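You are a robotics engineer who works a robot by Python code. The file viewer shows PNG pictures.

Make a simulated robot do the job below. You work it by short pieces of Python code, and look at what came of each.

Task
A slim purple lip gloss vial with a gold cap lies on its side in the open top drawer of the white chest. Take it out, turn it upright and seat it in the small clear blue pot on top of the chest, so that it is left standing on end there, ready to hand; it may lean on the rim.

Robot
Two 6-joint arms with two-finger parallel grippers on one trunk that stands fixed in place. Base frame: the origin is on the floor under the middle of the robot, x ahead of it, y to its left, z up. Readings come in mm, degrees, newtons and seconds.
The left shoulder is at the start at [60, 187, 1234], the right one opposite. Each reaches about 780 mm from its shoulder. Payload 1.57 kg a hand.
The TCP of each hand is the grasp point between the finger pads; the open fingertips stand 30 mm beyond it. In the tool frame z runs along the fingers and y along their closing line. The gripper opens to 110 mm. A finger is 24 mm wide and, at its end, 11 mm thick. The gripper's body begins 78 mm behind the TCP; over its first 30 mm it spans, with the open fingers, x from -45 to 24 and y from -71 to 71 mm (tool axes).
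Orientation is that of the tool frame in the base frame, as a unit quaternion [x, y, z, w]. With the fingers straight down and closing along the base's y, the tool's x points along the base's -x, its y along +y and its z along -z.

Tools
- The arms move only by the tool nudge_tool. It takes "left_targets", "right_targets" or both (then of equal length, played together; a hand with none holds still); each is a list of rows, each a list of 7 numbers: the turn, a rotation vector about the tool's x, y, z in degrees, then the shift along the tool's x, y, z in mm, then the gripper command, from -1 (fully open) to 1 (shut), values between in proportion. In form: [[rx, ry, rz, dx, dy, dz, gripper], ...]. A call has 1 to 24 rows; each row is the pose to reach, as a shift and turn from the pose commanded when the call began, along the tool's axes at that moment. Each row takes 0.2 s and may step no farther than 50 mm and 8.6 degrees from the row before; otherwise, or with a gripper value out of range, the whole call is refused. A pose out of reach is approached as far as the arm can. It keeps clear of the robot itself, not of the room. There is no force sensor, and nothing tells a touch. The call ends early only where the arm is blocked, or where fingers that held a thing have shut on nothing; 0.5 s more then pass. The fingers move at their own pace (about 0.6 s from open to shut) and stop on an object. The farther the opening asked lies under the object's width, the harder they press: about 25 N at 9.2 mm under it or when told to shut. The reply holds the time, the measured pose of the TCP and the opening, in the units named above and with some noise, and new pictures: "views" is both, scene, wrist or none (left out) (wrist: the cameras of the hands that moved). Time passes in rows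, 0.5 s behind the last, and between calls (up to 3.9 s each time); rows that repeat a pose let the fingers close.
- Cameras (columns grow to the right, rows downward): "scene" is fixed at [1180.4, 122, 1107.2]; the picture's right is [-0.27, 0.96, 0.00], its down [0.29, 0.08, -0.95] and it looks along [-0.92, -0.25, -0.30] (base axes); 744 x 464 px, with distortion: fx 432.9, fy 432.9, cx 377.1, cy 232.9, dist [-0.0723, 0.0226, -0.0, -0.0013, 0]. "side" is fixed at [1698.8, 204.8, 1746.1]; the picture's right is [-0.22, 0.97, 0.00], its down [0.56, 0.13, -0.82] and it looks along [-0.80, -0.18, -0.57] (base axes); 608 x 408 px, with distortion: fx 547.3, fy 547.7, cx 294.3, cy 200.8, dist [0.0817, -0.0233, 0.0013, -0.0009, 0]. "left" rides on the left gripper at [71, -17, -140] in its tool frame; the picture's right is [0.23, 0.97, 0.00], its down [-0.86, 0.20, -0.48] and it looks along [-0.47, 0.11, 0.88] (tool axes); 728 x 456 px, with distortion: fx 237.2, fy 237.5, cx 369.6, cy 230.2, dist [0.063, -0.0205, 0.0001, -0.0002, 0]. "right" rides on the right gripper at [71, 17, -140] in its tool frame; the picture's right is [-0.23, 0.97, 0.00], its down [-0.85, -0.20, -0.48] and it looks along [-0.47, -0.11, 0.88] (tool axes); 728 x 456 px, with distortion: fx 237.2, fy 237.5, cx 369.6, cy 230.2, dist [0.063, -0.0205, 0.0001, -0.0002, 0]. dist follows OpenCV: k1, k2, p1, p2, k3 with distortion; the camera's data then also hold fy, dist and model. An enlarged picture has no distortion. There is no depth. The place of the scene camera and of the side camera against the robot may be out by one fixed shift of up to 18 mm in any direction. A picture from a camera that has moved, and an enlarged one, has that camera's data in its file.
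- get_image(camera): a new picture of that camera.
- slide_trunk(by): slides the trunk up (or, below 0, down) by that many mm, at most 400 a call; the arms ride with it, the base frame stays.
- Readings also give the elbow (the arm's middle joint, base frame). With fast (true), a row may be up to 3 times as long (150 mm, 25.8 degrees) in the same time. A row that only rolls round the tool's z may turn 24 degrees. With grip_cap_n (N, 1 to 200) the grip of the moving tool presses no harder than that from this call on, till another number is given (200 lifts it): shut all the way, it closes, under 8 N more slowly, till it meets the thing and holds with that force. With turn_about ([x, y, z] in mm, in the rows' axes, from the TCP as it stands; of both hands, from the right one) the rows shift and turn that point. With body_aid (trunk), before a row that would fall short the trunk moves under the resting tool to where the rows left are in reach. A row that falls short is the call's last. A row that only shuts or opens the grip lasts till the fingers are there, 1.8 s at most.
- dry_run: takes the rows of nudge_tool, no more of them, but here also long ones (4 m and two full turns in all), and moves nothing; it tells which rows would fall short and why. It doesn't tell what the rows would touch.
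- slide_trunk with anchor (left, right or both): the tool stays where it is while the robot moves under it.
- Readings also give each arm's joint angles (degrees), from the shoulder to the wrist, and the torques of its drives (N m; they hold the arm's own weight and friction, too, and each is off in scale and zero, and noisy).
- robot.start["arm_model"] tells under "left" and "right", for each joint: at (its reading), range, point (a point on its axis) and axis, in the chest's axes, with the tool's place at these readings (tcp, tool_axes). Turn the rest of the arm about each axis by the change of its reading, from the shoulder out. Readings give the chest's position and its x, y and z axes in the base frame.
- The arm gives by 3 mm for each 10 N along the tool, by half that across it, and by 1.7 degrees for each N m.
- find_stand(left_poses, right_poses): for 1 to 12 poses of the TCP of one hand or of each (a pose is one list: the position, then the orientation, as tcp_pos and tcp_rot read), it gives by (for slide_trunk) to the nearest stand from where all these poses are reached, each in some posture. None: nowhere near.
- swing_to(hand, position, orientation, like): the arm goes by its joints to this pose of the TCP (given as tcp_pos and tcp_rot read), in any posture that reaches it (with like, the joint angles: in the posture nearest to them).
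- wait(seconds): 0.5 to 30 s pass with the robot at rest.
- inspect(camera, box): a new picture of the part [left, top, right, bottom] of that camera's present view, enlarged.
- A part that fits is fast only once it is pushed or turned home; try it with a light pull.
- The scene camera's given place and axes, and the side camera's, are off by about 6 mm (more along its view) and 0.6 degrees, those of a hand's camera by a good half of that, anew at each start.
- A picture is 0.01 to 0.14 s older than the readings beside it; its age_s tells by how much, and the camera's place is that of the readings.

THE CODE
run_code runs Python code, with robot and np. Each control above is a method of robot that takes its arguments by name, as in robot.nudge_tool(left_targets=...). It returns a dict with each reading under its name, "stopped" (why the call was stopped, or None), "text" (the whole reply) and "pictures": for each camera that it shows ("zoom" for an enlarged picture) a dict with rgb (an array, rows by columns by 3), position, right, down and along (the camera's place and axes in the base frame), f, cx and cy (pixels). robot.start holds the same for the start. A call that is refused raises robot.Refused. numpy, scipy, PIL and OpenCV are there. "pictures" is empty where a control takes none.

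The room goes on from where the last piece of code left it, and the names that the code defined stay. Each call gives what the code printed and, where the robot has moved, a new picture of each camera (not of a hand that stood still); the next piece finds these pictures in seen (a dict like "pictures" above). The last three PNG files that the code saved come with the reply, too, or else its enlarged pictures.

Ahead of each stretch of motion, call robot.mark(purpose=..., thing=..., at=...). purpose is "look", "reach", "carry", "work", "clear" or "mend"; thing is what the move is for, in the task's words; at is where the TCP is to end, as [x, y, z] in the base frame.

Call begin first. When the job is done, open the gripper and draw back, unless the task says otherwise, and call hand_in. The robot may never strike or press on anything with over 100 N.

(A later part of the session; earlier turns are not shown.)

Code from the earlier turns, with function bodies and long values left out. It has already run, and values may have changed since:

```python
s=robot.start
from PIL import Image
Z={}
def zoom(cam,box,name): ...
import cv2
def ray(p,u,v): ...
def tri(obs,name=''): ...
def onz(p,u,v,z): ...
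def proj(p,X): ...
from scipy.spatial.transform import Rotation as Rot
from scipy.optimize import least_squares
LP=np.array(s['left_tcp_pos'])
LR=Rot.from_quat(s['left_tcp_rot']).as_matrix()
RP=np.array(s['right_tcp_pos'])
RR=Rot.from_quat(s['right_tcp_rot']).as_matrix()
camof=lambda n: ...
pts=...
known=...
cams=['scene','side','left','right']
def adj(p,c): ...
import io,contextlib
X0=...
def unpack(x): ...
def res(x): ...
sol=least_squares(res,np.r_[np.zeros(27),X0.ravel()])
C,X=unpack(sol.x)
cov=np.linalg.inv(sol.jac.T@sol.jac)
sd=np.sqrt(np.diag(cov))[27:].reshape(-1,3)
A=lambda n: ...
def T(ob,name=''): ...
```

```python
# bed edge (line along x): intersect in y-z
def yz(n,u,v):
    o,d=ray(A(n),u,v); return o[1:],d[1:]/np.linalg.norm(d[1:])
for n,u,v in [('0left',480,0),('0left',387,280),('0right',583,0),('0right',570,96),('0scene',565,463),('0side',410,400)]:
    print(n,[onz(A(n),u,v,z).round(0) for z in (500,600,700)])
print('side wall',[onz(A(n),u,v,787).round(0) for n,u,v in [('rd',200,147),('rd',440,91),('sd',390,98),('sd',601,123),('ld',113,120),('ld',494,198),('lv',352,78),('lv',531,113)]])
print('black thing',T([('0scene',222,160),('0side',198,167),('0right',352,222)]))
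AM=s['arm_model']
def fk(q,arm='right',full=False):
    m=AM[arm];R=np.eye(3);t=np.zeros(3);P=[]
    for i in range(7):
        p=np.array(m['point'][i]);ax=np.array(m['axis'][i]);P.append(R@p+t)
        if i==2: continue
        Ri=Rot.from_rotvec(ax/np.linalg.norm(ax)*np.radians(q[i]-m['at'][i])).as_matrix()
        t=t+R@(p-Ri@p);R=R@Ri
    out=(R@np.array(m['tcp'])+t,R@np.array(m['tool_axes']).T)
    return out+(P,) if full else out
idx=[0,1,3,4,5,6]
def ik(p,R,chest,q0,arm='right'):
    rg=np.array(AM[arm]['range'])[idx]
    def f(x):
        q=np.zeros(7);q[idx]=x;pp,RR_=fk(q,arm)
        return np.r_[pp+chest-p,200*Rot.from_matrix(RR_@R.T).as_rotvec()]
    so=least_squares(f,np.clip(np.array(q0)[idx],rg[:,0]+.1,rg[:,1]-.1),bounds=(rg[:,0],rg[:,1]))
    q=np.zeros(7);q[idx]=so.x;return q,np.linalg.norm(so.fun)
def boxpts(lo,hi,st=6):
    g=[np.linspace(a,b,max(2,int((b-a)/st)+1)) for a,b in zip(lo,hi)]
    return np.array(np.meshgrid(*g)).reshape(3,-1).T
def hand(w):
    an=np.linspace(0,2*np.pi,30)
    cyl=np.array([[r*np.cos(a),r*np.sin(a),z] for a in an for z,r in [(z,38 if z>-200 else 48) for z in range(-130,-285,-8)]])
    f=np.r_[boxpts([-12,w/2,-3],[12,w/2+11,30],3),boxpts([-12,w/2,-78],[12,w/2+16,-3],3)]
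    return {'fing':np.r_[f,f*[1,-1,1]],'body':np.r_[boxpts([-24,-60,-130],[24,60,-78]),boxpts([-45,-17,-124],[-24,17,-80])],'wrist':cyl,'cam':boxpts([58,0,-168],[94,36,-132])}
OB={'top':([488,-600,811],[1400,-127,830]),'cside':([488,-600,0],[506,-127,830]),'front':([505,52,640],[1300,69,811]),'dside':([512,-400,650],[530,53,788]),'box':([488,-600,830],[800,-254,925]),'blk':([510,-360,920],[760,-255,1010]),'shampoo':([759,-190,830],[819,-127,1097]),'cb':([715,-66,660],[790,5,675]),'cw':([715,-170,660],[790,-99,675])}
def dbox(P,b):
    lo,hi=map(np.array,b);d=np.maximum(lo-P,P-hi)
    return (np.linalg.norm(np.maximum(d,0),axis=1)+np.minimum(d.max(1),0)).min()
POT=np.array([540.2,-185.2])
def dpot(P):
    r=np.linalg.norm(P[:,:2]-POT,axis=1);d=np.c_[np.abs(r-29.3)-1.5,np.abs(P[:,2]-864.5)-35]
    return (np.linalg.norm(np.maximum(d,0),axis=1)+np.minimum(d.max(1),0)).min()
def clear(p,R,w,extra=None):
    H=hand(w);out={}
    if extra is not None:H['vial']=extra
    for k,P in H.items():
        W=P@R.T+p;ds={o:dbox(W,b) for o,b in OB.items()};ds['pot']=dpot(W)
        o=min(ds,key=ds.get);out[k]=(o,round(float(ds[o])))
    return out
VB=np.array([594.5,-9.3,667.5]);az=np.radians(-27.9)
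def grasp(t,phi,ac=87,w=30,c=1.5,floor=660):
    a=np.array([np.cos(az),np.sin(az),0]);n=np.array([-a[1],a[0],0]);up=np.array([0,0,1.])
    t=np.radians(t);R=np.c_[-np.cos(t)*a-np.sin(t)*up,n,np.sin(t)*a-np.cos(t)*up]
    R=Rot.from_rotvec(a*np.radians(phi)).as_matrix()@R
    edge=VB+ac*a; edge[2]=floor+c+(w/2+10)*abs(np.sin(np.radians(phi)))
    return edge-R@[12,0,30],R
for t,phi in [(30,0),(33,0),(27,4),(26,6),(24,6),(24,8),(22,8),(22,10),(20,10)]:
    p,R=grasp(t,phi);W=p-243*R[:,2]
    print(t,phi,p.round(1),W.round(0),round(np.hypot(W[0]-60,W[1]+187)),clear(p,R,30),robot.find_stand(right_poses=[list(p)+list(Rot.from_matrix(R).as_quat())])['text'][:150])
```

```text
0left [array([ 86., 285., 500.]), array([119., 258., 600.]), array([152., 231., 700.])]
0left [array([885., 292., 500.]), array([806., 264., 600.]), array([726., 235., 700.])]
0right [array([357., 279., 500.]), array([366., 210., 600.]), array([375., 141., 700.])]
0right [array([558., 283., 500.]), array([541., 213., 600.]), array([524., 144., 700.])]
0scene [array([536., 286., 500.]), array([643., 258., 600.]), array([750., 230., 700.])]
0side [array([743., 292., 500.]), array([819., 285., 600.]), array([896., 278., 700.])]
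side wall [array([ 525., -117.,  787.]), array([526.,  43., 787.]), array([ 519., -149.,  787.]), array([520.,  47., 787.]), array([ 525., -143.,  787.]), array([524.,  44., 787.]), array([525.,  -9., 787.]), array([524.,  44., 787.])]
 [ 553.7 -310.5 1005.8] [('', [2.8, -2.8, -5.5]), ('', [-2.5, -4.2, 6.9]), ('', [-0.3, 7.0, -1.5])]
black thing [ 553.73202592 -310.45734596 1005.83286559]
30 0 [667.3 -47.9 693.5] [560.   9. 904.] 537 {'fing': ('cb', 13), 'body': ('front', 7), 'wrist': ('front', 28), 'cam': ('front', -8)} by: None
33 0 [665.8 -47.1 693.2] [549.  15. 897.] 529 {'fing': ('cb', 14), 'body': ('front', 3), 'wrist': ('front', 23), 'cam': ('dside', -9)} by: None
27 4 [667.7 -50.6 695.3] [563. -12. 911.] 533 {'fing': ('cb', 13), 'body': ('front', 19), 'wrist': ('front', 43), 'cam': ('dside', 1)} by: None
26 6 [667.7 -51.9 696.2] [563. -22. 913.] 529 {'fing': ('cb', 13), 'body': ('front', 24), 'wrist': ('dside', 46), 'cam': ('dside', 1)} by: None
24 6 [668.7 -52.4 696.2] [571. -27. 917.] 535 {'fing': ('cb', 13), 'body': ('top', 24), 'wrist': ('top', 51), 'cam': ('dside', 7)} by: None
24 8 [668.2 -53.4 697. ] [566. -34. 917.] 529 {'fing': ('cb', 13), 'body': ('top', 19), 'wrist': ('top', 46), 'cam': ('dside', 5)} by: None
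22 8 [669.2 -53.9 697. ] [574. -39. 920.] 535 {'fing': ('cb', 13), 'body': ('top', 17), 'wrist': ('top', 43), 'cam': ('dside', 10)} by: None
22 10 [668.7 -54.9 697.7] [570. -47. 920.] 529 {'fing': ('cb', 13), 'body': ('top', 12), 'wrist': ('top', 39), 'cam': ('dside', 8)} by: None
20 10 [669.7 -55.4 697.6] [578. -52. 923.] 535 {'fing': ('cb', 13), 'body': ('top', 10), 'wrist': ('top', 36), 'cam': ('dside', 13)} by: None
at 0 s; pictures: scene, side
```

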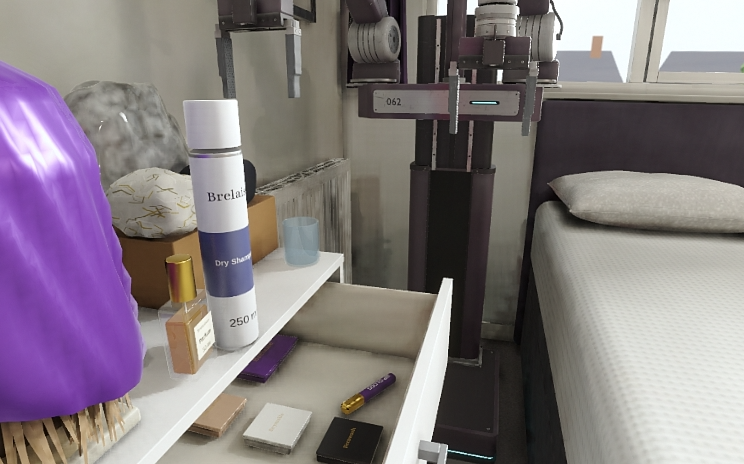

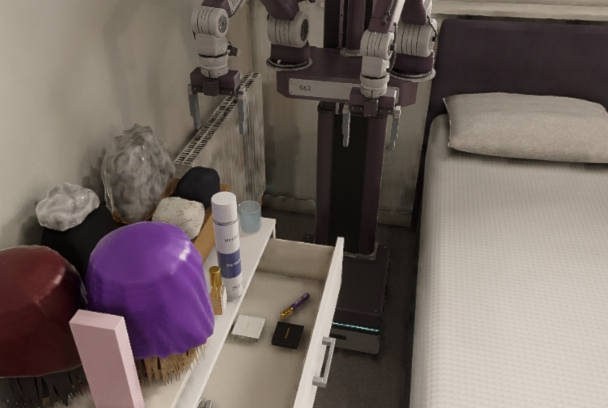

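```python
def row(p0,R0,p,R,g):
    return list(np.degrees(Rot.from_matrix(R0.T@R).as_rotvec()))+list(R0.T@(p-p0))+[g]
p,R=grasp(24,8)
for dx in [10,5,0,-5,-10,-20,-30,-40]:
    pp=p+[dx,0,316]
    r=robot.dry_run(right_targets=[row(RP,RR,pp,R,0)])
    W=pp-243*R[:,2]
    print(dx,round(np.hypot(W[0]-60,W[1]+187)),r['text'][:400].replace('\n',' | '),'||',robot.find_stand(right_poses=[list(p+[dx,0,0])+list(Rot.from_matrix(R).as_quat())])['text'])
    print(ik(pp,R,np.array(s['chest position']),s['right_joint angles']))
```

```text
10 538 every row is in reach || by: None
(array([-16.37213051,  77.99928699,   0.        ,  25.91438341,
       -13.70996563,  54.17317318,  51.88110015]), np.float64(1.7096203664126864e-13))
5 534 every row is in reach || by: None
(array([-16.52346198,  74.45544461,   0.        ,  33.48964035,
       -14.54044838,  50.29887658,  53.304004  ]), np.float64(4.5241196886577056e-13))
0 529 every row is in reach || by: None
(array([-16.67754221,  71.9537356 ,   0.        ,  38.84433137,
       -15.25092574,  47.57897968,  54.4629705 ]), np.float64(8.048976826076936e-12))
-5 524 every row is in reach || by: None
(array([-16.83444268,  69.90491865,   0.        ,  43.23548385,
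       -15.92351215,  45.36177207,  55.52444704]), np.float64(2.71250442230915e-13))
-10 519 every row is in reach || by: None
(array([-16.99423855,  68.12658177,   0.        ,  47.0521034 ,
       -16.583744  ,  43.44566473,  56.53988983]), np.float64(1.6379574786013292e-13))
-20 510 every row is in reach || by: -300.0
(array([-17.3228317 ,  65.0772707 ,   0.        ,  53.61002503,
       -17.91142416,  40.18122394,  58.51996153]), np.float64(2.1360445603450263e-13))
-30 500 every row is in reach || by: -300.0
(array([-17.66398115,  62.46487576,   0.        ,  59.24483496,
       -19.2872985 ,  37.4102948 ,  60.50472054]), np.float64(2.4367407865826613e-13))
-40 491 every row is in reach || by: -300.0
(array([-18.01839497,  60.14273308,   0.        ,  64.26914252,
       -20.74007219,  34.97257644,  62.54377023]), np.float64(1.2597876851093336e-12))
at 0 s; pictures: scene, side
```

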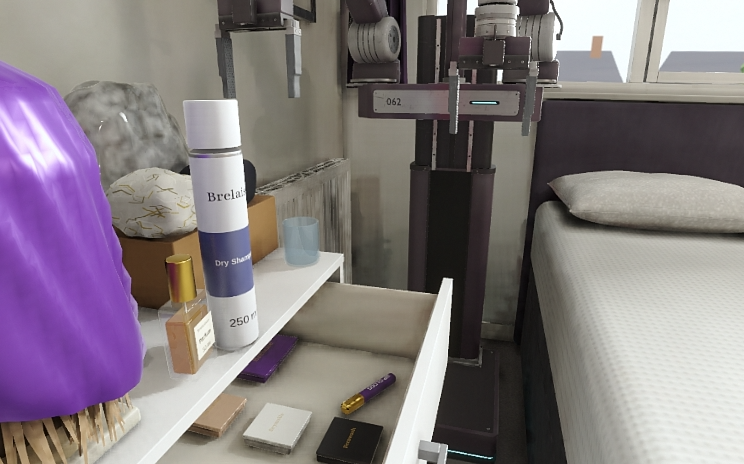

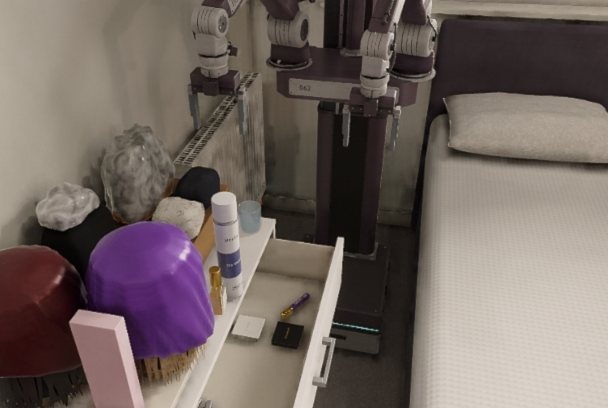

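```python
from scipy.spatial.transform import Slerp
FL=np.diag([-1.,-1,1])
pg,Rg=grasp(25,6,w=30); Rg=Rg@FL
avec=np.array([np.cos(az),np.sin(az),0])
vb_t=Rg.T@(VB-pg); va_t=Rg.T@avec
print(pg,vb_t,va_t,clear(pg,Rg,32))
def vialpts(vb,va):
    e1=np.array([0,1.,0]);e1-=va*(e1@va);e2=np.cross(va,e1)
    return np.array([vb+va*l+8*(np.cos(a)*e1+np.sin(a)*e2) for l in np.linspace(2,108,30) for a in np.linspace(0,6.28,13)])
VP=vialpts(vb_t,va_t)
def place(azd,u,off,zb):
    h=np.array([np.cos(np.radians(azd)),np.sin(np.radians(azd)),0]);up=np.array([0,0,1.]);u=np.radians(u)
    z=np.cos(u)*h+np.sin(u)*up;x=-np.sin(u)*h+np.cos(u)*up;R=np.c_[x,np.cross(z,x),z]
    b=np.r_[POT,zb]+off*h
    return b-R@vb_t,R
ch=np.array(s['chest position'])-[0,0,300]
qg,e=ik(pg,Rg,ch,[-16,72,0,39,-15,47,-126]);print(qg.round(0),e)
for azd in [-15,-20,-28,-35,-45]:
    for u in [5,10]:
        pp,Rp=place(azd,u,0,836)
        q,e=ik(pp,Rp,ch,[-20,30,0,130,-130,80,-60])
        q2,e2=ik(pp+[0,0,80],Rp,ch,q)
        print(azd,u,pp.round(0),(pp-243*Rp[:,2]).round(0),q.round(0),round(e,1),q2.round(0),clear(pp,Rp,16,VP))
# approach path
pre=pg-60*Rg[:,2]
print('pre',pre,[clear(pre+[0,0,dz],Rg,32) for dz in (0,40,80,160,300)])
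print(ik(pre+[0,0,300],Rg,np.array(s['chest position']),qg))
print('pregrasp view', [proj(A('0scene'),pre+30*Rg[:,2]),proj(A('0scene'),pg+30*Rg[:,2])])
```

```text
[668.21637651 -52.14648049 696.1971371 ] [-89.42529975  -0.35401579  -9.8204466 ] [ 9.06307787e-01 -1.71461773e-17  4.22618262e-01] {'fing': ('cb', 12), 'body': ('top', 25), 'wrist': ('dside', 49), 'cam': ('top', 25)}
[ -18.   76.    0.   35.  -18.   49. -124.] 4.977132517491317e-13
-15 5 [ 542. -186.  926.] [ 308. -123.  905.] [ -14.   35.    0.  138. -151.   88.   -4.] 0.0 [ -14.   17.    0.  137. -149.   73.  -13.] {'fing': ('pot', 12), 'body': ('pot', 43), 'wrist': ('top', 81), 'cam': ('box', 121), 'vial': ('pot', -1)}
-15 10 [ 534. -184.  926.] [ 303. -122.  884.] [ -15.   39.    0.  138. -150.   98.   -1.] 0.0 [ -15.   21.    0.  139. -150.   82.  -10.] {'fing': ('pot', 10), 'body': ('top', 42), 'wrist': ('top', 78), 'cam': ('box', 126), 'vial': ('pot', 3)}
-20 5 [ 542. -186.  926.] [ 314. -103.  905.] [ -18.   35.    0.  135. -142.   87.   -6.] 0.0 [ -18.   19.    0.  134. -140.   74.  -17.] {'fing': ('pot', 12), 'body': ('pot', 43), 'wrist': ('top', 78), 'cam': ('pot', 127), 'vial': ('pot', -1)}
-20 10 [ 535. -184.  926.] [ 310. -102.  884.] [ -19.   40.    0.  135. -142.   96.   -3.] 0.0 [ -19.   22.    0.  136. -142.   83.  -13.] {'fing': ('pot', 10), 'body': ('top', 40), 'wrist': ('top', 74), 'cam': ('pot', 130), 'vial': ('pot', 3)}
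-28 5 [ 542. -186.  926.] [328. -73. 905.] [ -23.   37.    0.  129. -129.   86.  -11.] 0.0 [ -23.   22.    0.  128. -127.   76.  -23.] {'fing': ('pot', 12), 'body': ('pot', 43), 'wrist': ('top', 72), 'cam': ('pot', 127), 'vial': ('pot', -1)}
-28 10 [ 535. -183.  926.] [324. -70. 884.] [ -24.   41.    0.  129. -129.   94.   -7.] 0.0 [ -24.   25.    0.  130. -129.   84.  -19.] {'fing': ('pot', 10), 'body': ('top', 38), 'wrist': ('top', 68), 'cam': ('pot', 130), 'vial': ('pot', 3)}
-35 5 [ 542. -187.  926.] [343. -48. 905.] [ -26.   39.    0.  123. -119.   86.  -16.] 0.0 [ -26.   25.    0.  122. -117.   79.  -29.] {'fing': ('pot', 12), 'body': ('pot', 43), 'wrist': ('top', 69), 'cam': ('pot', 127), 'vial': ('pot', -1)}
-35 10 [ 535. -182.  926.] [339. -45. 884.] [ -27.   43.    0.  123. -120.   93.  -12.] 0.0 [ -27.   28.    0.  124. -119.   86.  -25.] {'fing': ('pot', 10), 'body': ('top', 37), 'wrist': ('top', 64), 'cam': ('pot', 130), 'vial': ('pot', 3)}
-45 5 [ 541. -187.  926.] [370. -16. 905.] [ -29.   43.    0.  112. -107.   88.  -23.] 0.0 [ -29.   31.    0.  112. -106.   84.  -36.] {'fing': ('pot', 12), 'body': ('pot', 43), 'wrist': ('top', 66), 'cam': ('pot', 127), 'vial': ('pot', -1)}
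-45 10 [ 536. -181.  926.] [367. -12. 884.] [ -30.   47.    0.  112. -108.   94.  -20.] 0.0 [ -30.   33.    0.  113. -108.   90.  -32.] {'fing': ('pot', 10), 'body': ('top', 37), 'wrist': ('top', 61), 'cam': ('pot', 130), 'vial': ('pot', 3)}
pre [643.14688811 -45.30454951 750.27771339] [{'fing': ('top', 55), 'body': ('front', 25), 'wrist': ('front', 67), 'cam': ('top', 71)}, {'fing': ('top', 50), 'body': ('top', 43), 'wrist': ('pot', 94), 'cam': ('pot', 97)}, {'fing': ('top', 49), 'body': ('pot', 73), 'wrist': ('pot', 104), 'cam': ('shampoo', 111)}, {'fing': ('top', 74), 'body': ('pot', 102), 'wrist': ('pot', 155), 'cam': ('shampoo', 111)}, {'fing': ('shampoo', 117), 'body': ('shampoo', 155), 'wrist': ('shampoo', 183), 'cam': ('shampoo', 157)}]
(array([ -19.29404192,   61.56368238,    0.        ,   52.36987383,
        -19.80038777,   46.30185995, -120.20453685]), np.float64(1.3838890310996804e-12))
pregrasp view [array([358.53482921, 364.6219648 ]), array([349.37203859, 404.81542288])]
at 0 s; pictures: none, as the robot has not moved
```

```python
G=lambda w: 1-2*w/110
def prof(n,ramp=0.22):
    x=(np.arange(n)+.5)/n;v=np.minimum(1,np.minimum(x,1-x)/ramp);return np.cumsum(v)/v.sum()
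cmdP,cmdR=RP.copy(),RR.copy()
def line(p,R,n,w0,w1=None,ramp=.22):
    w1=w0 if w1 is None else w1
    sl=Slerp([0,1],Rot.from_matrix([cmdR,R]))
    return [(cmdP+(p-cmdP)*f,sl(min(f,1)).as_matrix(),w0+(w1-w0)*f) for f in prof(n,ramp)]
def rows(path): return [row(cmdP,cmdR,p,R,float(np.clip(G(w),-1,1))) for p,R,w in path]
def pose(r): return np.array(r['right_tcp_pos']),Rot.from_quat(r['right_tcp_rot']).as_matrix()
def go(path,**k):
    global cmdP,cmdR,last
    last=robot.nudge_tool(right_targets=rows(path),**k)
    cmdP,cmdR=path[-1][0].copy(),path[-1][1].copy()
    p,R=pose(last);print(last['text']);print('err',(p-cmdP).round(1),np.degrees(Rot.from_matrix(R@cmdR.T).as_rotvec()).round(2))
    return last
path=line(pre+[0,0,300],Rg,24,110,32)
q=s['right_joint angles']
for p,R,w in path[::3]:
    q,e=ik(p,R,np.array(s['chest position']),q);print(q.round(0),round(e,1),min(v[1] for v in clear(p,R,w).values()))
d=robot.dry_run(right_targets=rows(path));print(d['text'])
if 'every row' in d['text']:
    robot.mark(purpose='reach',thing='purple lip gloss vial',at=pg.round(1).tolist())
    go(path)
```

```text
[ 10.  38.   0.  75.  -0.  67. -11.] 0.0 88
[  6.  39.   0.  74.  -3.  66. -17.] 0.0 84
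[ -0.  43.   0.  71.  -9.  65. -30.] 0.0 76
[ -7.  46.   0.  68. -14.  62. -45.] 0.0 77
[-12.  50.   0.  66. -18.  58. -62.] 0.0 104
[-16.  53.   0.  63. -21.  53. -80.] 0.0 112
[ -18.   57.    0.   58.  -22.   48. -101.] 0.0 112
[ -19.   61.    0.   54.  -20.   46. -117.] 0.0 119
every row is in reach
time: 5.8
left_tcp_pos: [391.9, 109.8, 1070.3]
left_tcp_rot: [0.0, 1.0, -0.001, -0.001]
left_opening: 110.3
left_joint angles: [-13.4, 24.5, 0.0, 114.2, 0.0, 41.3, 13.5]
left_joint torques: [-0.61, -9.48, 0.32, -3.98, 0.1, 0.0, 0.12]
left_elbow: [207.8, 152.1, 1481.0]
right_tcp_pos: [641.7, -45.1, 1053.5]
right_tcp_rot: [0.942, -0.248, 0.225, 0.003]
right_opening: 33.0
right_joint angles: [-19.8, 60.3, 0.0, 54.2, -20.8, 45.8, -118.8]
right_joint torques: [0.59, -14.41, -0.21, -5.65, -0.27, -0.27, -0.01]
right_elbow: [308.3, -94.8, 1348.1]
right joints allow a turn about the tool's z of: [290.0, -50.0]
trunk travel left (down, up): [-762.0, 228.0]
chest position: [3.7, -0.3, 1233.9]
chest axes: [[1.0, 0.0, -0.0017], [0.0, 1.0, -0.0003], [0.0017, 0.0003, 1.0]]
err [-1.4  0.2  3.2] [-0.08 -0.34 -0.27]
at 6 s; pictures: scene, right, side
```

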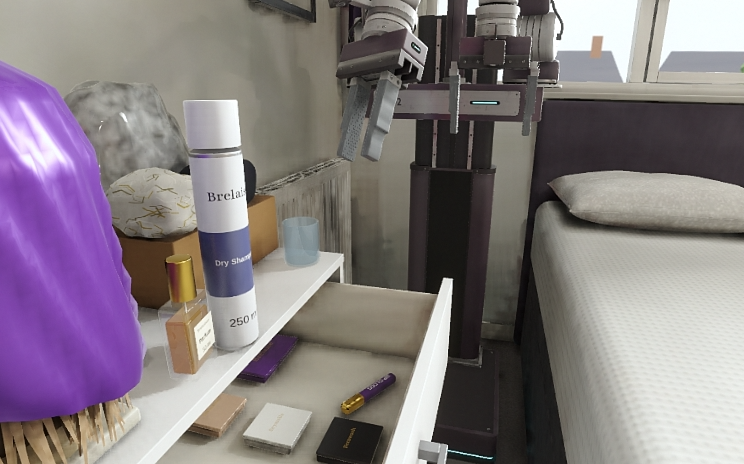

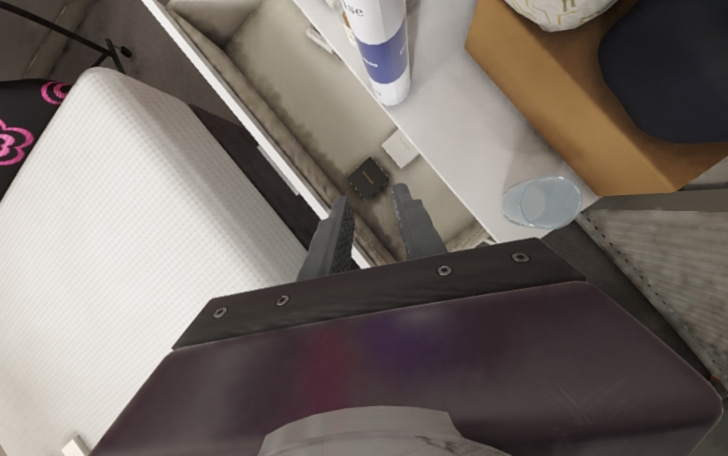

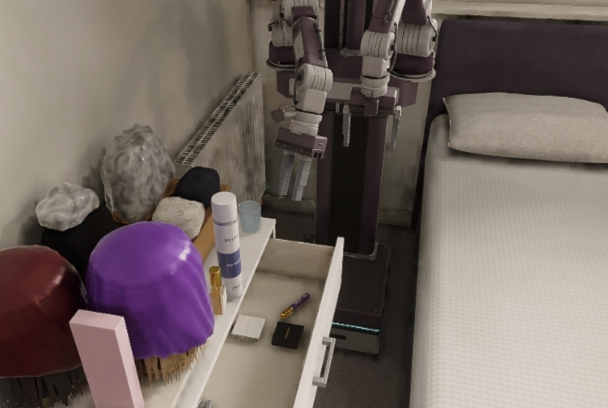

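```python
reads=[]
def zoom(cam,box,name):
    r=robot.inspect(camera=cam,box=box)
    p=r['pictures']['zoom']; Z[name]=p
    Image.fromarray(p['rgb']).save(name+'.png')
    print(name,p['position'],r.get('right_tcp_pos'),r.get('time'))
    return p
P1,R1=pose(last)
zoom('right',[485,160,605,245],'rp1')
zoom('right',[325,120,445,215],'rc1')
zoom('scene',[325,85,410,170],'sf1')
for k,x in zip(pts,X):
    print(k,proj(A('rp1'),x).round(0),proj(A('rc1'),x).round(0))
for sy in (1,-1):
    for sx in (1,-1):
        c=P1+R1@[12*sx,16.5*sy,30];print(sx,sy,proj(A('sf1'),c).round(0),proj(A('rc1'),c).round(0),proj('rc1',c).round(0))
```

```text
rp1 [ 631.5  -75.2 1207.6] None None
rc1 [ 631.5  -75.2 1207.6] None None
sf1 [1180.4  122.  1107.2] None None
G [-379.  375.] [451. 527.]
S [-392.  316.] [440. 474.]
L [-371.  417.] [458. 565.]
chest [202. 558.] [969. 690.]
rim [390. 280.] [1136.  443.]
base [255. 274.] [1016.  437.]
fin [-359.  848.] [469. 949.]
fout [-393.  875.] [438. 972.]
b1 [-447.  134.] [390. 312.]
b2 [-572.  247.] [279. 413.]
1 1 [228. 374.] [385. 361.] [386. 329.]
-1 1 [299. 409.] [413. 496.] [414. 466.]
1 -1 [326. 371.] [180. 406.] [179. 375.]
-1 -1 [396. 407.] [219. 535.] [218. 507.]
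at 6 s; pictures: rp1.png, rc1.png, sf1.png
```

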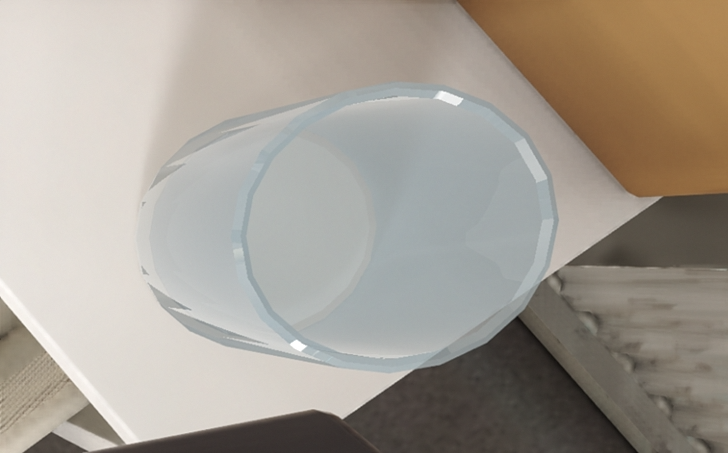

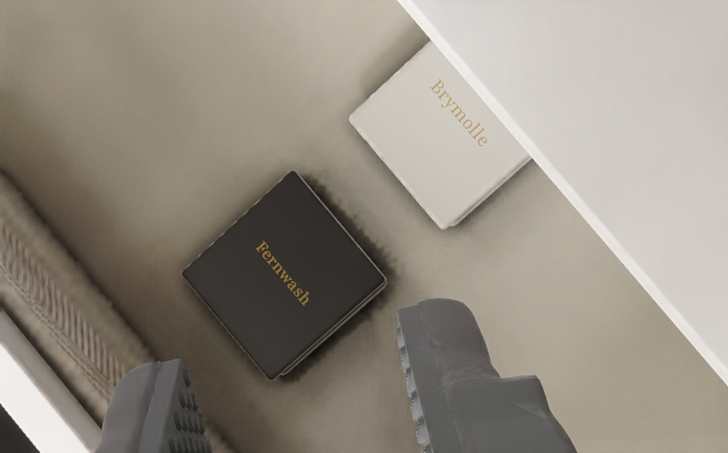

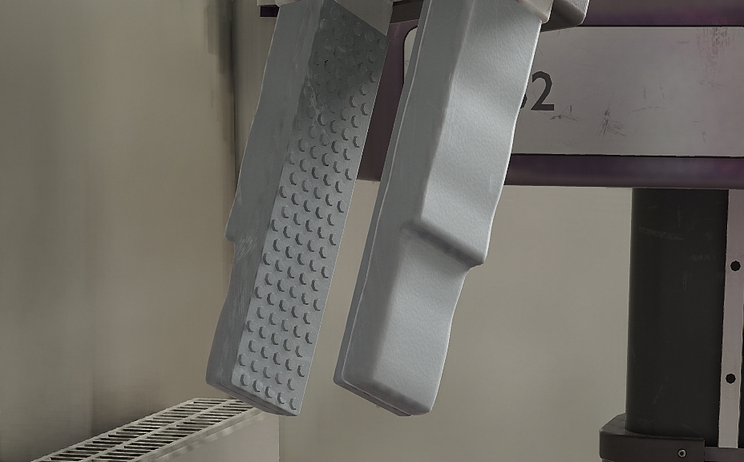

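```python
def camR(p): return np.c_[p['right'],p['down'],p['along']]
shot={'rp1':1,'rc1':1}
pts['rim'].append(('rp1',390,229)); pts['b1'].append(('rc1',386,282)); pts['b2'].append(('rc1',272,380))
pts['w1']=[('sd',359,352),('dv',80,290),('lv',171,347),('rc1',443,229)]
pts['boxc']=[('sp',190,272),('rp',104,166),('lp',145,0),('rp1',635,196)]
poses={0:(RP,RR),1:(P1,R1)}
# finger features: (shot, tool point, obs)
kn=[(0,[-12,-60.5,30],[('sR',240,411),('dR',213,370)]),(0,[-12,60.5,30],[('sR',504,413),('dR',383,387)]),
(0,[12,56,30],[('rv',119,297)]),
(1,[12,17.5,30],[('sf1',232,383),('rc1',399,309)]),(1,[-12,17.5,30],[('sf1',299,415)]),(1,[12,-17.5,30],[('sf1',333,380),('rc1',180,359)])]
def bundle():
    global SOL,XP
    ns=max(poses)+1;n0=27+6*ns
    with contextlib.redirect_stdout(io.StringIO()): X0=np.array([tri(o) for o in pts.values()])
    def res(x):
        r=[];cache={}
        items=list(zip(x[n0:].reshape(-1,3),pts.values()))+known[:2]
        for k,tp,ob in kn:
            p,R=truepose(k,x);items.append((p+R@tp,ob))
        for Xi,ob in items:
            for n,u,v in ob:
                if n not in cache: cache[n]=AA(n,x)
                o,d=ray(cache[n],u,v);r+=list(np.cross(Xi-o,d)/(0.7 if n[0]!='0' else 2))
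        r+=list(x[0:3]/5)+list(x[3:6]/.5)+list(x[6:9]/5)+list(x[9:12]/.5)+list(x[12:15]/2.5)+list(x[15:18]/.3)+list(x[18:21]/2.5)+list(x[21:24]/.3)+list(x[24:27]/9)
        r+=list((x[27:n0].reshape(-1,6)/[1,1,1,.15,.15,.15]).ravel())
        return np.array(r)
    so=least_squares(res,np.r_[np.zeros(n0),X0.ravel()]);SOL=so.x
    sd=np.sqrt(np.diag(np.linalg.inv(so.jac.T@so.jac)))
    XP=dict(zip(pts,so.x[n0:].reshape(-1,3)))
    print('cost',so.cost,len(so.fun));print(so.x[:24].reshape(4,6).round(2),so.x[24:27].round(1));print(so.x[27:n0].reshape(-1,6).round(2))
    for (k,x),e in zip(XP.items(),sd[n0:].reshape(-1,3)): print(k,x.round(1),e.round(1))
def truepose(k,x=None):
    x=SOL if x is None else x
    e=x[27+6*k:33+6*k];p,R=poses[k];return p+e[:3],Rot.from_rotvec(np.radians(e[3:])).as_matrix()@R
def AA(n,x=None):
    x=SOL if x is None else x
    c=camof(n);i=cams.index(c);e=x[6*i:6*i+6].copy();p=Z[n]
    if i<2: e[:3]+=x[24:27];return adj(p,e)
    M=camR(p);q=adj(p,np.r_[M@e[:3],M@e[3:]])
    if c=='right':
        k=shot.get(n,0);e=x[27+6*k:33+6*k].copy();Rr=Rot.from_rotvec(np.radians(e[3:])).as_matrix();d=q['position']-poses[k][0]
        e[:3]+=Rr@d-d;q=adj(q,e)
    return q
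A=AA
bundle()
print('chest edge',onz(A('rc1'),398,0,829.5),onz(A('rc1'),726,385,829.5),'front',onz(A('rc1'),0,338,810.5),onz(A('rc1'),100,432,810.5))
```

```text
cost 28.746324297496773 228
[[ 2.27 -0.47 -0.74  0.24 -0.06 -0.34]
 [-4.56 -0.41 -0.95 -0.15  0.4  -0.02]
 [ 1.86 -0.05  0.75  0.27 -0.11  0.09]
 [-1.91  1.37  0.38 -0.53  0.04  0.18]] [-7.4 -2.8 -5.5]
[[ 0.43  0.32 -0.18 -0.03 -0.18 -0.03]
 [-0.75  0.36 -0.93 -0.11  0.01 -0.  ]]
G [623.1 -23.1 676.2] [1.1 0.8 1.3]
S [645.1 -34.6 676.4] [1.1 0.8 1.3]
L [607.5 -14.6 676.3] [1.1 0.8 1.3]
chest [ 488.8 -128.2  829.9] [0.9 0.7 1. ]
rim [ 540.7 -184.2  899.4] [0.9 0.8 0.8]
base [ 541.4 -184.7  830.4] [0.9 0.8 1. ]
fin [506.1  53.5 811.2] [1.1 0.7 1. ]
fout [505.8  67.9 811.6] [1.1 0.7 1. ]
b1 [716.7 -64.7 675.2] [1.1 0.9 1.4]
b2 [716.5   5.  675. ] [1.1 0.9 1.4]
w1 [716.9 -98.9 675.5] [1.1 1.  1.4]
boxc [ 493.1 -254.3  831.9] [1.  1.  1.1]
chest edge [ 756.25654096 -125.80739842  829.5       ] [ 597.22106398 -125.47638037  829.5       ] front [773.06902578  52.61211421 810.5       ] [722.40465964  45.76885011 810.5       ]
at 6 s; pictures: none, as the robot has not moved
```

```python
robot.mark(purpose='reach',thing='purple lip gloss vial',at=pg.round(1).tolist())
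last=robot.slide_trunk(by=-300);print(last['text'])
cmdP=cmdP-[0,0,300]
P2,R2=pose(last);print(P2-cmdP)
zoom('right',[325,150,445,270],'rc2')
zoom('scene',[320,330,420,430],'sf2')
zoom('side',[260,260,330,335],'df2')
```

```text
time: 9.9
left_tcp_pos: [392.2, 107.8, 770.3]
left_tcp_rot: [0.0, 1.0, -0.001, 0.0]
left_opening: 110.3
left_joint angles: [-13.5, 24.3, 0.0, 114.2, 0.0, 41.4, 13.5]
left_joint torques: [-0.67, -8.83, -0.02, -4.15, 0.15, -0.03, 0.1]
left_elbow: [204.2, 151.8, 1183.4]
right_tcp_pos: [642.0, -43.5, 754.3]
right_tcp_rot: [0.942, -0.248, 0.225, 0.003]
right_opening: 33.0
right_joint angles: [-19.7, 60.3, 0.0, 54.2, -20.7, 45.8, -118.9]
right_joint torques: [0.61, -14.42, -0.48, -5.73, -0.35, -0.31, 0.08]
right_elbow: [309.6, -99.0, 1047.2]
trunk travel left (down, up): [-462.0, 528.0]
chest position: [0.7, 0.0, 934.8]
chest axes: [[1.0, 0.0, -0.0018], [0.0, 1.0, -0.0003], [0.0018, 0.0003, 1.0]]
[-1.14688811  1.80454951  4.02228661]
rc2 [630.7 -75.3 908.7] None None
sf2 [1180.4  122.  1107.2] None None
df2 [1698.8  204.8 1746.1] None None
at 10 s; pictures: scene, right, left, side, rc2.png, sf2.png, df2.png
```

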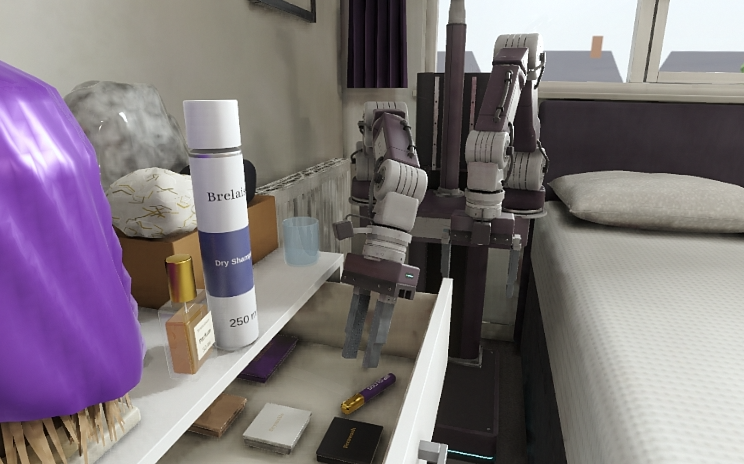

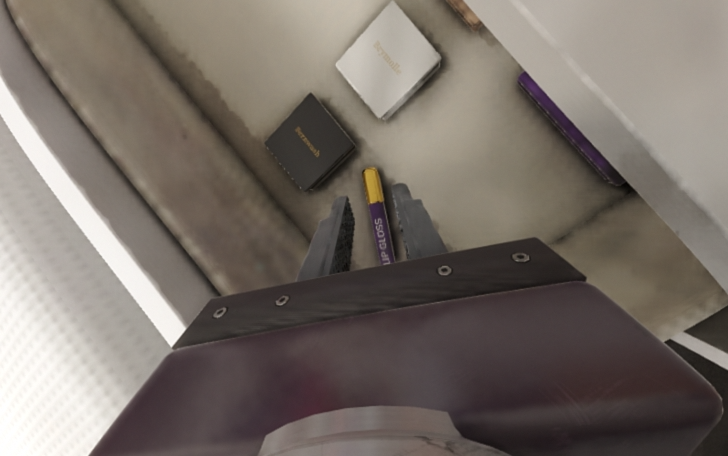

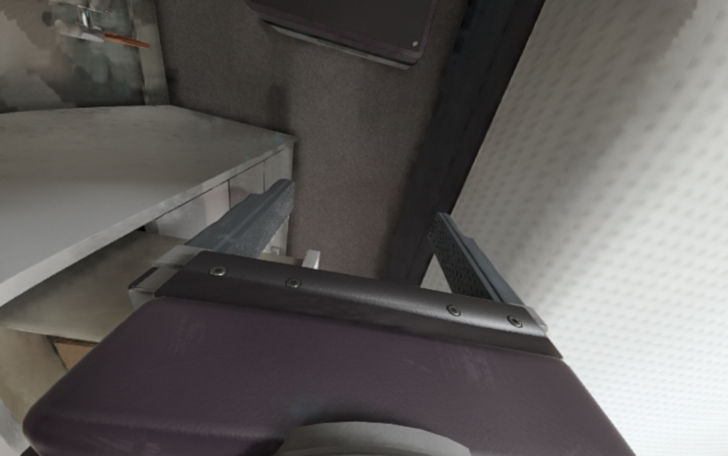

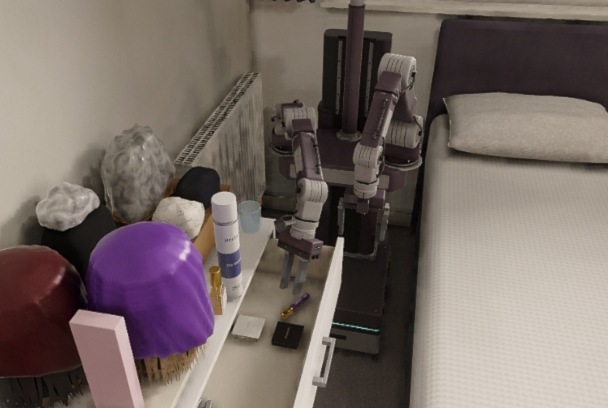

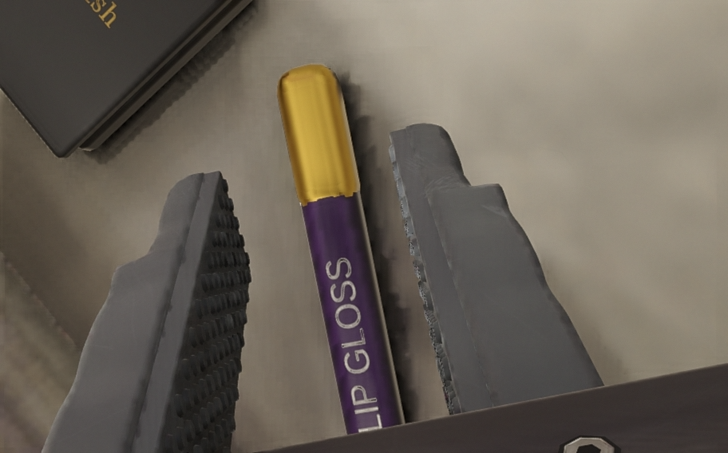

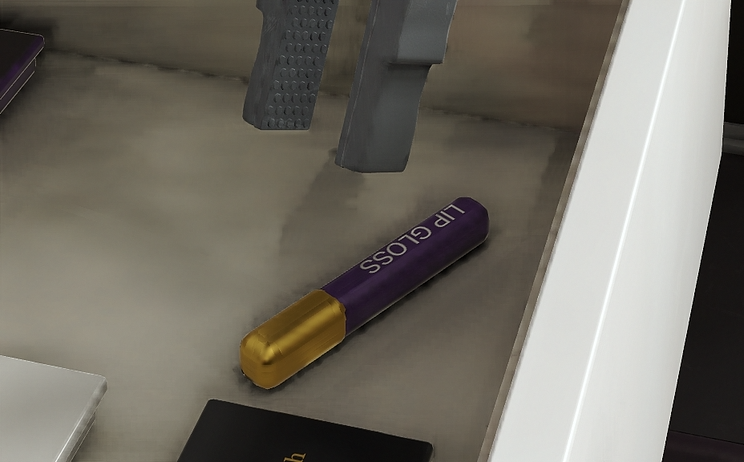

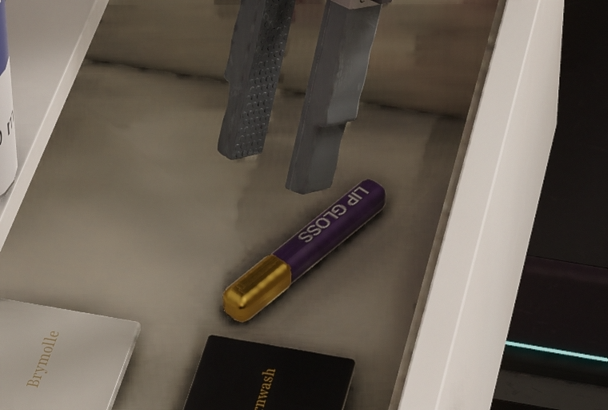

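```python
poses[2]=(P2,R2);shot['rc2']=2
pts['G'].append(('rc2',356,360));pts['S'].append(('rc2',338,268));pts['b2'].append(('rc2',59,156))
kn+=[(2,[12,17.5,30],[('sf2',259,129),('df2',233,160),('rc2',391,132)]),(2,[-12,17.5,30],[('sf2',309,129)]),(2,[12,-17.5,30],[('sf2',336,165),('df2',286,188),('rc2',220,172)])]
bundle()
Pt,Rt=truepose(2);print(Pt,Pt-cmdP)
# silhouettes
for a,b in [((279,95),(342,88)),((300,203),(358,190)),((302,207),(359,196)),((346,433),(404,423))]:
    x,y=onz(A('rc2'),*a,669),onz(A('rc2'),*b,669);print(((x+y)/2).round(1),np.linalg.norm(x-y))
print(onz(A('rc2'),308,65,671))
def vialmesh(b,a,L=108,w=15,r=4.5,up=np.array([0,0,1.])):
    n=np.cross(up,a);n/=np.linalg.norm(n);u=np.cross(a,n);S=Rot.random(400,random_state=0).apply([0,0,r])
    return np.concatenate([b+a*l+n*i*(w/2-r)+u*j*(w/2-r)+S for l in (r,L-r) for i in(-1,1) for j in (-1,1)])
def overlay(n,meshes,fn):
    im=Z[n]['rgb'].copy();c=A(n)
    for M in meshes:
        uv=np.array([proj(c,x) for x in M]);h=cv2.convexHull((uv*16).astype(np.int32));cv2.polylines(im,[h],True,(0,255,0),1,cv2.LINE_AA,4)
    Image.fromarray(im).save(fn)
def mask(n):
    h=cv2.cvtColor(Z[n]['rgb'],cv2.COLOR_RGB2HSV).astype(int)
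    m=((h[...,0]>120)&(h[...,0]<170)&(h[...,1]>50))|((h[...,0]>12)&(h[...,0]<32)&(h[...,1]>130))
    m=cv2.morphologyEx(m.astype(np.uint8),cv2.MORPH_CLOSE,np.ones((7,7)));m=cv2.morphologyEx(m,cv2.MORPH_OPEN,np.ones((3,3)))
    return m
def support(n,seed):
    m=mask(n);k,lab=cv2.connectedComponents(m);u,v=proj(A(n),seed).astype(int)
    ids=lab[v-12:v+12,u-12:u+12];l=np.bincount(ids[ids>0]).argmax()
    yy,xx=np.nonzero(lab==l);return cv2.convexHull(np.c_[xx,yy].astype(np.int32))[:,0]
def projN(c,M):
    q=(M-c['position'])@camR(c);return np.c_[c['cx']+c['f']*q[:,0]/q[:,2],c['cy']+c['f']*q[:,1]/q[:,2]]
H={n:support(n,VB+50*avec) for n in ['sv','dv','lv','rc2']}
def fr(x):
    a=np.array([np.cos(x[3]),np.sin(x[3]),0]);M=vialmesh(x[:3],a,x[4],x[5],x[6]);r=[]
    for n,h in H.items():
        c=A(n);uv=projN(c,M);d=proj(c,VB+100*avec)-proj(c,VB);a0=np.arctan2(d[1],d[0])
        ang=a0+np.radians([-87,-60,-30,0,30,60,87]+([] if n=='rc2' else [93,120,150,180,210,240,267]));D=np.c_[np.cos(ang),np.sin(ang)]
        r+=list(((uv@D.T).max(0)-(h@D.T).max(0))*((VB-c['position'])@c['along'])/c['f'])
    return np.array(r)
so=least_squares(fr,np.r_[VB,az,108,15,4.5],x_scale=[1,1,1,.01,1,1,1]);print(so.x.round(2),np.degrees(so.x[3]),so.fun.std())
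x=so.x;M=vialmesh(x[:3],np.array([np.cos(x[3]),np.sin(x[3]),0]),*x[4:])
overlay('rc2',[M],'o1.png');overlay('sf2',[M],'o2.png');overlay('rv',[M],'o3.png')
```

```text
cost 33.7063809012825 264
[[ 2.28 -0.32 -0.51  0.28 -0.1  -0.32]
 [-4.62 -0.51 -1.06 -0.12  0.39 -0.01]
 [ 1.99 -0.36  0.53  0.19 -0.09  0.11]
 [-2.44  1.29  0.23 -0.53  0.07  0.2 ]] [-7.6 -2.7 -5.1]
[[ 0.58  0.44 -0.3   0.   -0.19 -0.04]
 [-0.68  0.51 -0.8  -0.1  -0.02 -0.01]
 [-0.17 -0.58 -0.09 -0.02  0.03  0.03]]
G [623.3 -22.8 676.3] [0.8 0.7 1. ]
S [645.1 -34.4 676.4] [0.8 0.7 1. ]
L [607.7 -14.3 676.4] [0.9 0.7 1. ]
chest [ 488.8 -128.   829.8] [0.8 0.6 0.8]
rim [ 540.7 -184.   899.3] [0.8 0.6 0.7]
base [ 541.5 -184.6  830.3] [0.8 0.7 0.8]
fin [506.2  53.8 811.2] [0.9 0.6 0.9]
fout [505.9  68.2 811.6] [1.  0.7 0.9]
b1 [717.1 -64.3 675.4] [0.9 0.8 1.1]
b2 [717.2   5.4 675.6] [0.9 0.7 1.1]
w1 [717.3 -98.5 675.7] [0.9 0.8 1.1]
boxc [ 493.2 -254.2  831.6] [0.9 0.8 0.9]
[641.82992465 -44.08013725 754.21255658] [-1.31696346  1.22441227  3.93484319]
[685.8 -58.  669. ] 17.13713259099844
[661.3 -43.9 669. ] 16.134505122210438
[660.  -43.3 669. ] 15.76555419228107
[605.3 -13.1 669. ] 16.226201539733612
[690.93600429 -62.1480566  671.        ]
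[ 5.9957e+02 -9.1500e+00  6.6869e+02 -5.1000e-01  1.0562e+02  1.4780e+01
  3.7900e+00] -29.07403415390339 0.7981058181188003
at 10 s; pictures: o1.png, o2.png, o3.png
```

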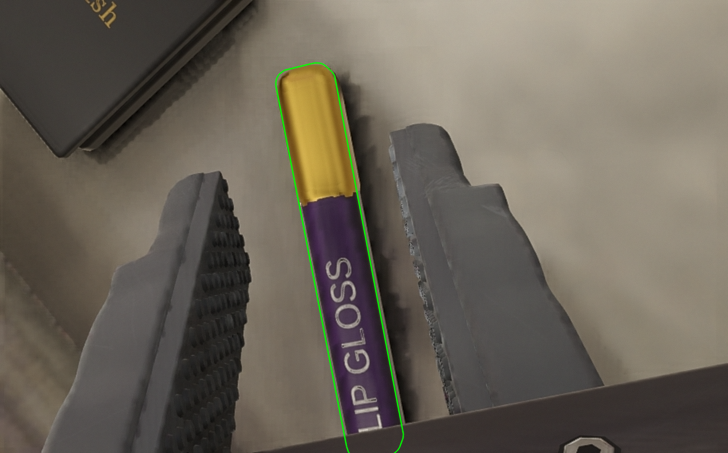

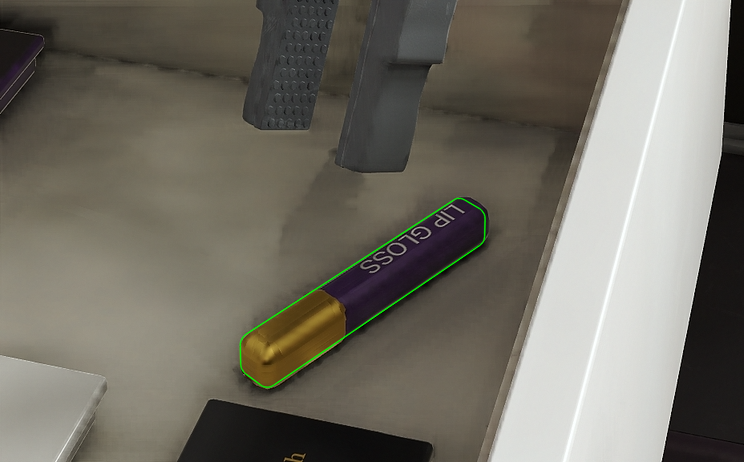

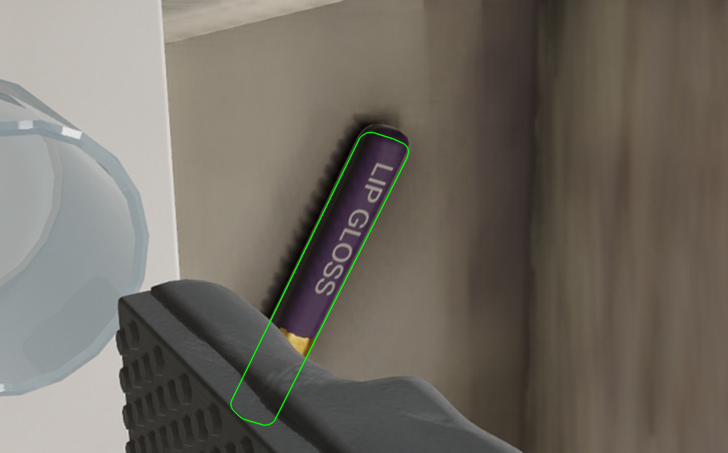

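```python
az=np.radians(-28.8);avec=np.array([np.cos(az),np.sin(az),0]);VB=np.array([596.4,-8.4,668.6])
pg,Rg=grasp(25,6,ac=86,w=26,c=1.5,floor=660.8);Rg=Rg@FL
W=pg-243*Rg[:,2];print(pg,np.hypot(W[0]-60,W[1]+187),clear(pg,Rg,26))
cmdP,cmdR=Pt.copy(),Rt.copy()
path=line(pg,Rg,7,32,26,ramp=.4)
path=[(p,R,26) for p,R,w in path]
d=robot.dry_run(right_targets=rows(path));print(d['text'])
if 'every row' in d['text']:
    robot.mark(purpose='reach',thing='purple lip gloss vial',at=pg.round(1).tolist())
    go(path)
    P3,R3=pose(last)
    zoom('right',[325,160,445,275],'rc3')
    zoom('scene',[315,355,405,430],'sf3')
    zoom('side',[260,275,325,335],'df3')
```

```text
[668.55797236 -51.91732747 696.78808018] 533.434378411378 {'fing': ('cb', 13), 'body': ('front', 25), 'wrist': ('dside', 50), 'cam': ('top', 26)}
every row is in reach
time: 11.5
left_tcp_pos: [391.8, 108.4, 770.5]
left_tcp_rot: [0.0, 1.0, -0.001, -0.001]
left_opening: 110.3
left_joint angles: [-13.5, 24.5, 0.0, 114.3, 0.0, 41.2, 13.5]
left_joint torques: [-0.73, -9.15, 0.14, -3.98, 0.14, 0.05, 0.13]
left_elbow: [205.2, 151.9, 1180.6]
right_tcp_pos: [668.1, -52.7, 695.2]
right_tcp_rot: [0.943, -0.252, 0.219, 0.003]
right_opening: 26.1
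right_joint angles: [-17.9, 75.3, 0.0, 35.6, -18.3, 49.0, -122.5]
right_joint torques: [0.54, -16.34, 0.13, -5.12, -0.42, -0.4, 0.11]
right_elbow: [328.9, -98.9, 972.9]
right joints allow a turn about the tool's z of: [290.0, -50.0]
trunk travel left (down, up): [-462.0, 528.0]
chest position: [2.0, -0.2, 934.7]
chest axes: [[1.0, 0.0, -0.0019], [0.0, 1.0, -0.0002], [0.0019, 0.0002, 1.0]]
err [-0.5 -0.8 -1.6] [0.19 0.33 0.23]
rc3 [657.6 -84.7 849. ] None None
sf3 [1180.4  122.  1107.2] None None
df3 [1698.8  204.8 1746.1] None None
at 12 s; pictures: scene, right, side, rc3.png, sf3.png, df3.png
```

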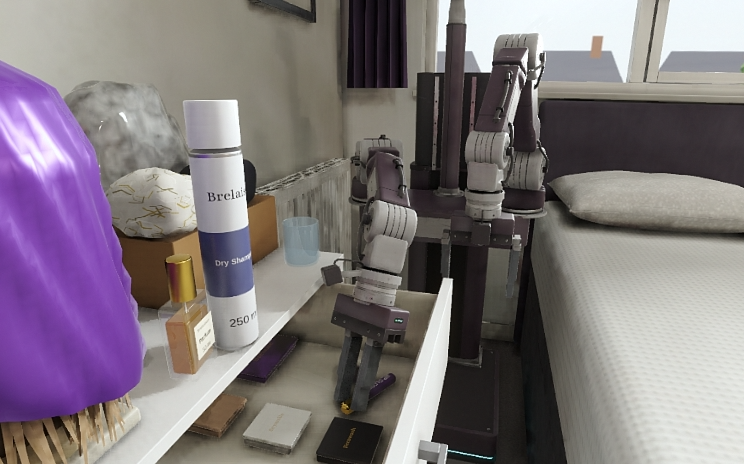

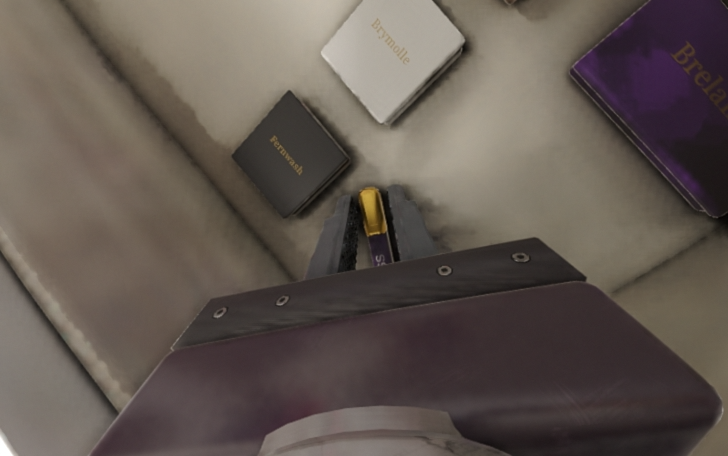

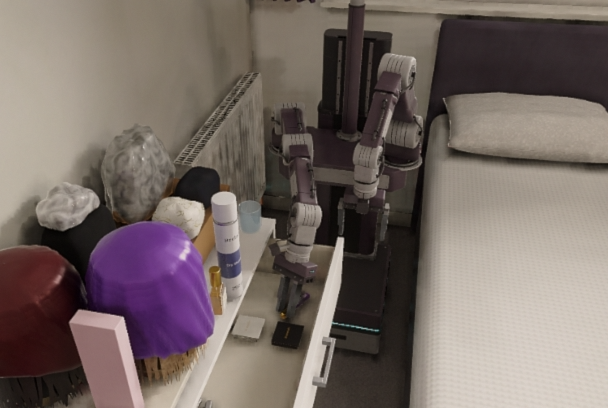

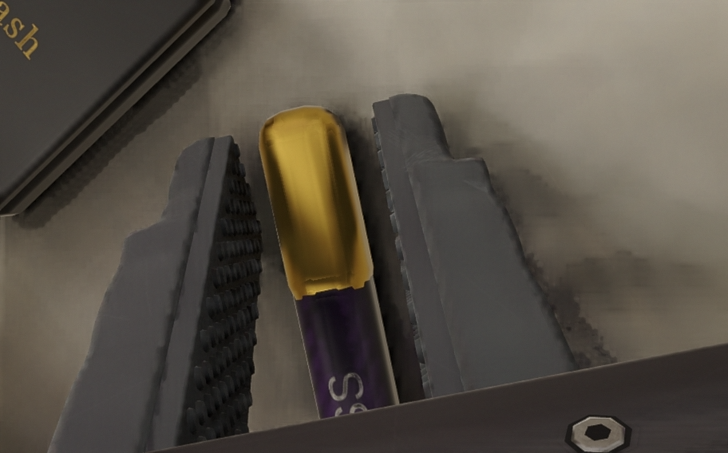

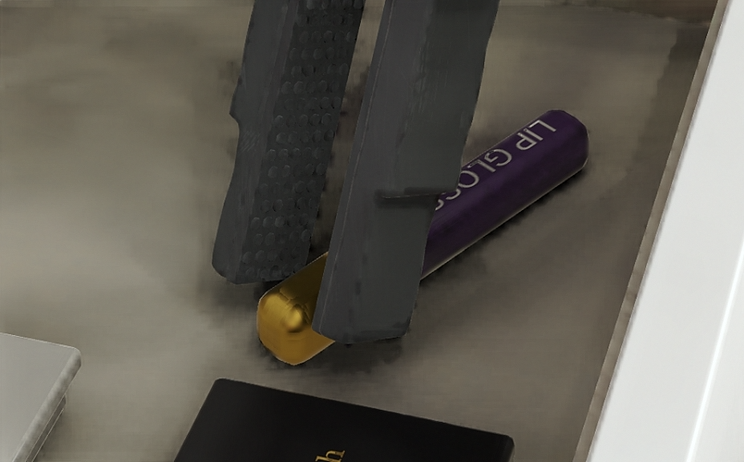

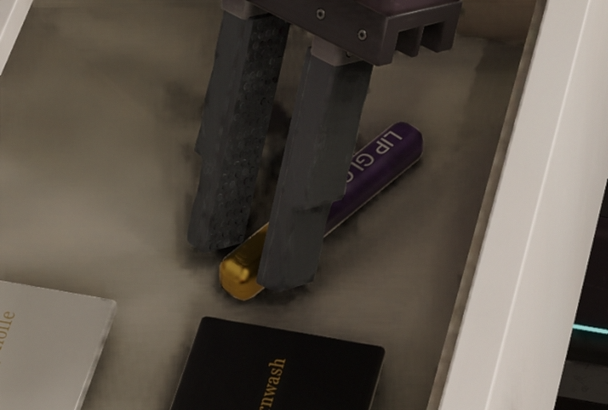

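```python
robot.mark(purpose='reach',thing='purple lip gloss vial',at=pg.round(1).tolist())
go([(cmdP,cmdR,0)],grip_cap_n=18)
P4,R4=pose(last)
zoom('right',[325,160,445,275],'rc4')
zoom('scene',[315,355,405,430],'sf4')
zoom('side',[260,275,325,335],'df4')
```

```text
time: 13.1
left_tcp_pos: [391.6, 108.3, 770.4]
left_tcp_rot: [0.0, 1.0, -0.001, -0.001]
left_opening: 110.3
left_joint angles: [-13.5, 24.6, 0.0, 114.2, 0.0, 41.2, 13.5]
left_joint torques: [-0.57, -9.21, 0.2, -3.98, 0.09, 0.0, 0.12]
left_elbow: [205.2, 151.9, 1180.6]
right_tcp_pos: [668.6, -51.2, 694.6]
right_tcp_rot: [0.942, -0.253, 0.219, 0.002]
right_opening: 15.2
right_joint angles: [-17.9, 75.7, 0.0, 34.7, -18.2, 49.3, -122.6]
right_joint torques: [0.03, -14.21, 0.12, -5.14, -0.06, -0.28, 0.08]
right_elbow: [332.3, -100.6, 972.9]
right joints allow a turn about the tool's z of: [290.0, -50.0]
trunk travel left (down, up): [-462.0, 528.0]
chest position: [1.6, -0.2, 934.7]
chest axes: [[1.0, 0.0, -0.0015], [0.0, 1.0, -0.0002], [0.0015, 0.0002, 1.0]]
err [ 0.   0.7 -2.2] [0.32 0.28 0.12]
rc4 [658.3 -85.1 851.3] None None
sf4 [1180.4  122.  1107.2] None None
df4 [1698.8  204.8 1746.1] None None
at 13 s; pictures: scene, right, side, rc4.png, sf4.png, df4.png
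```

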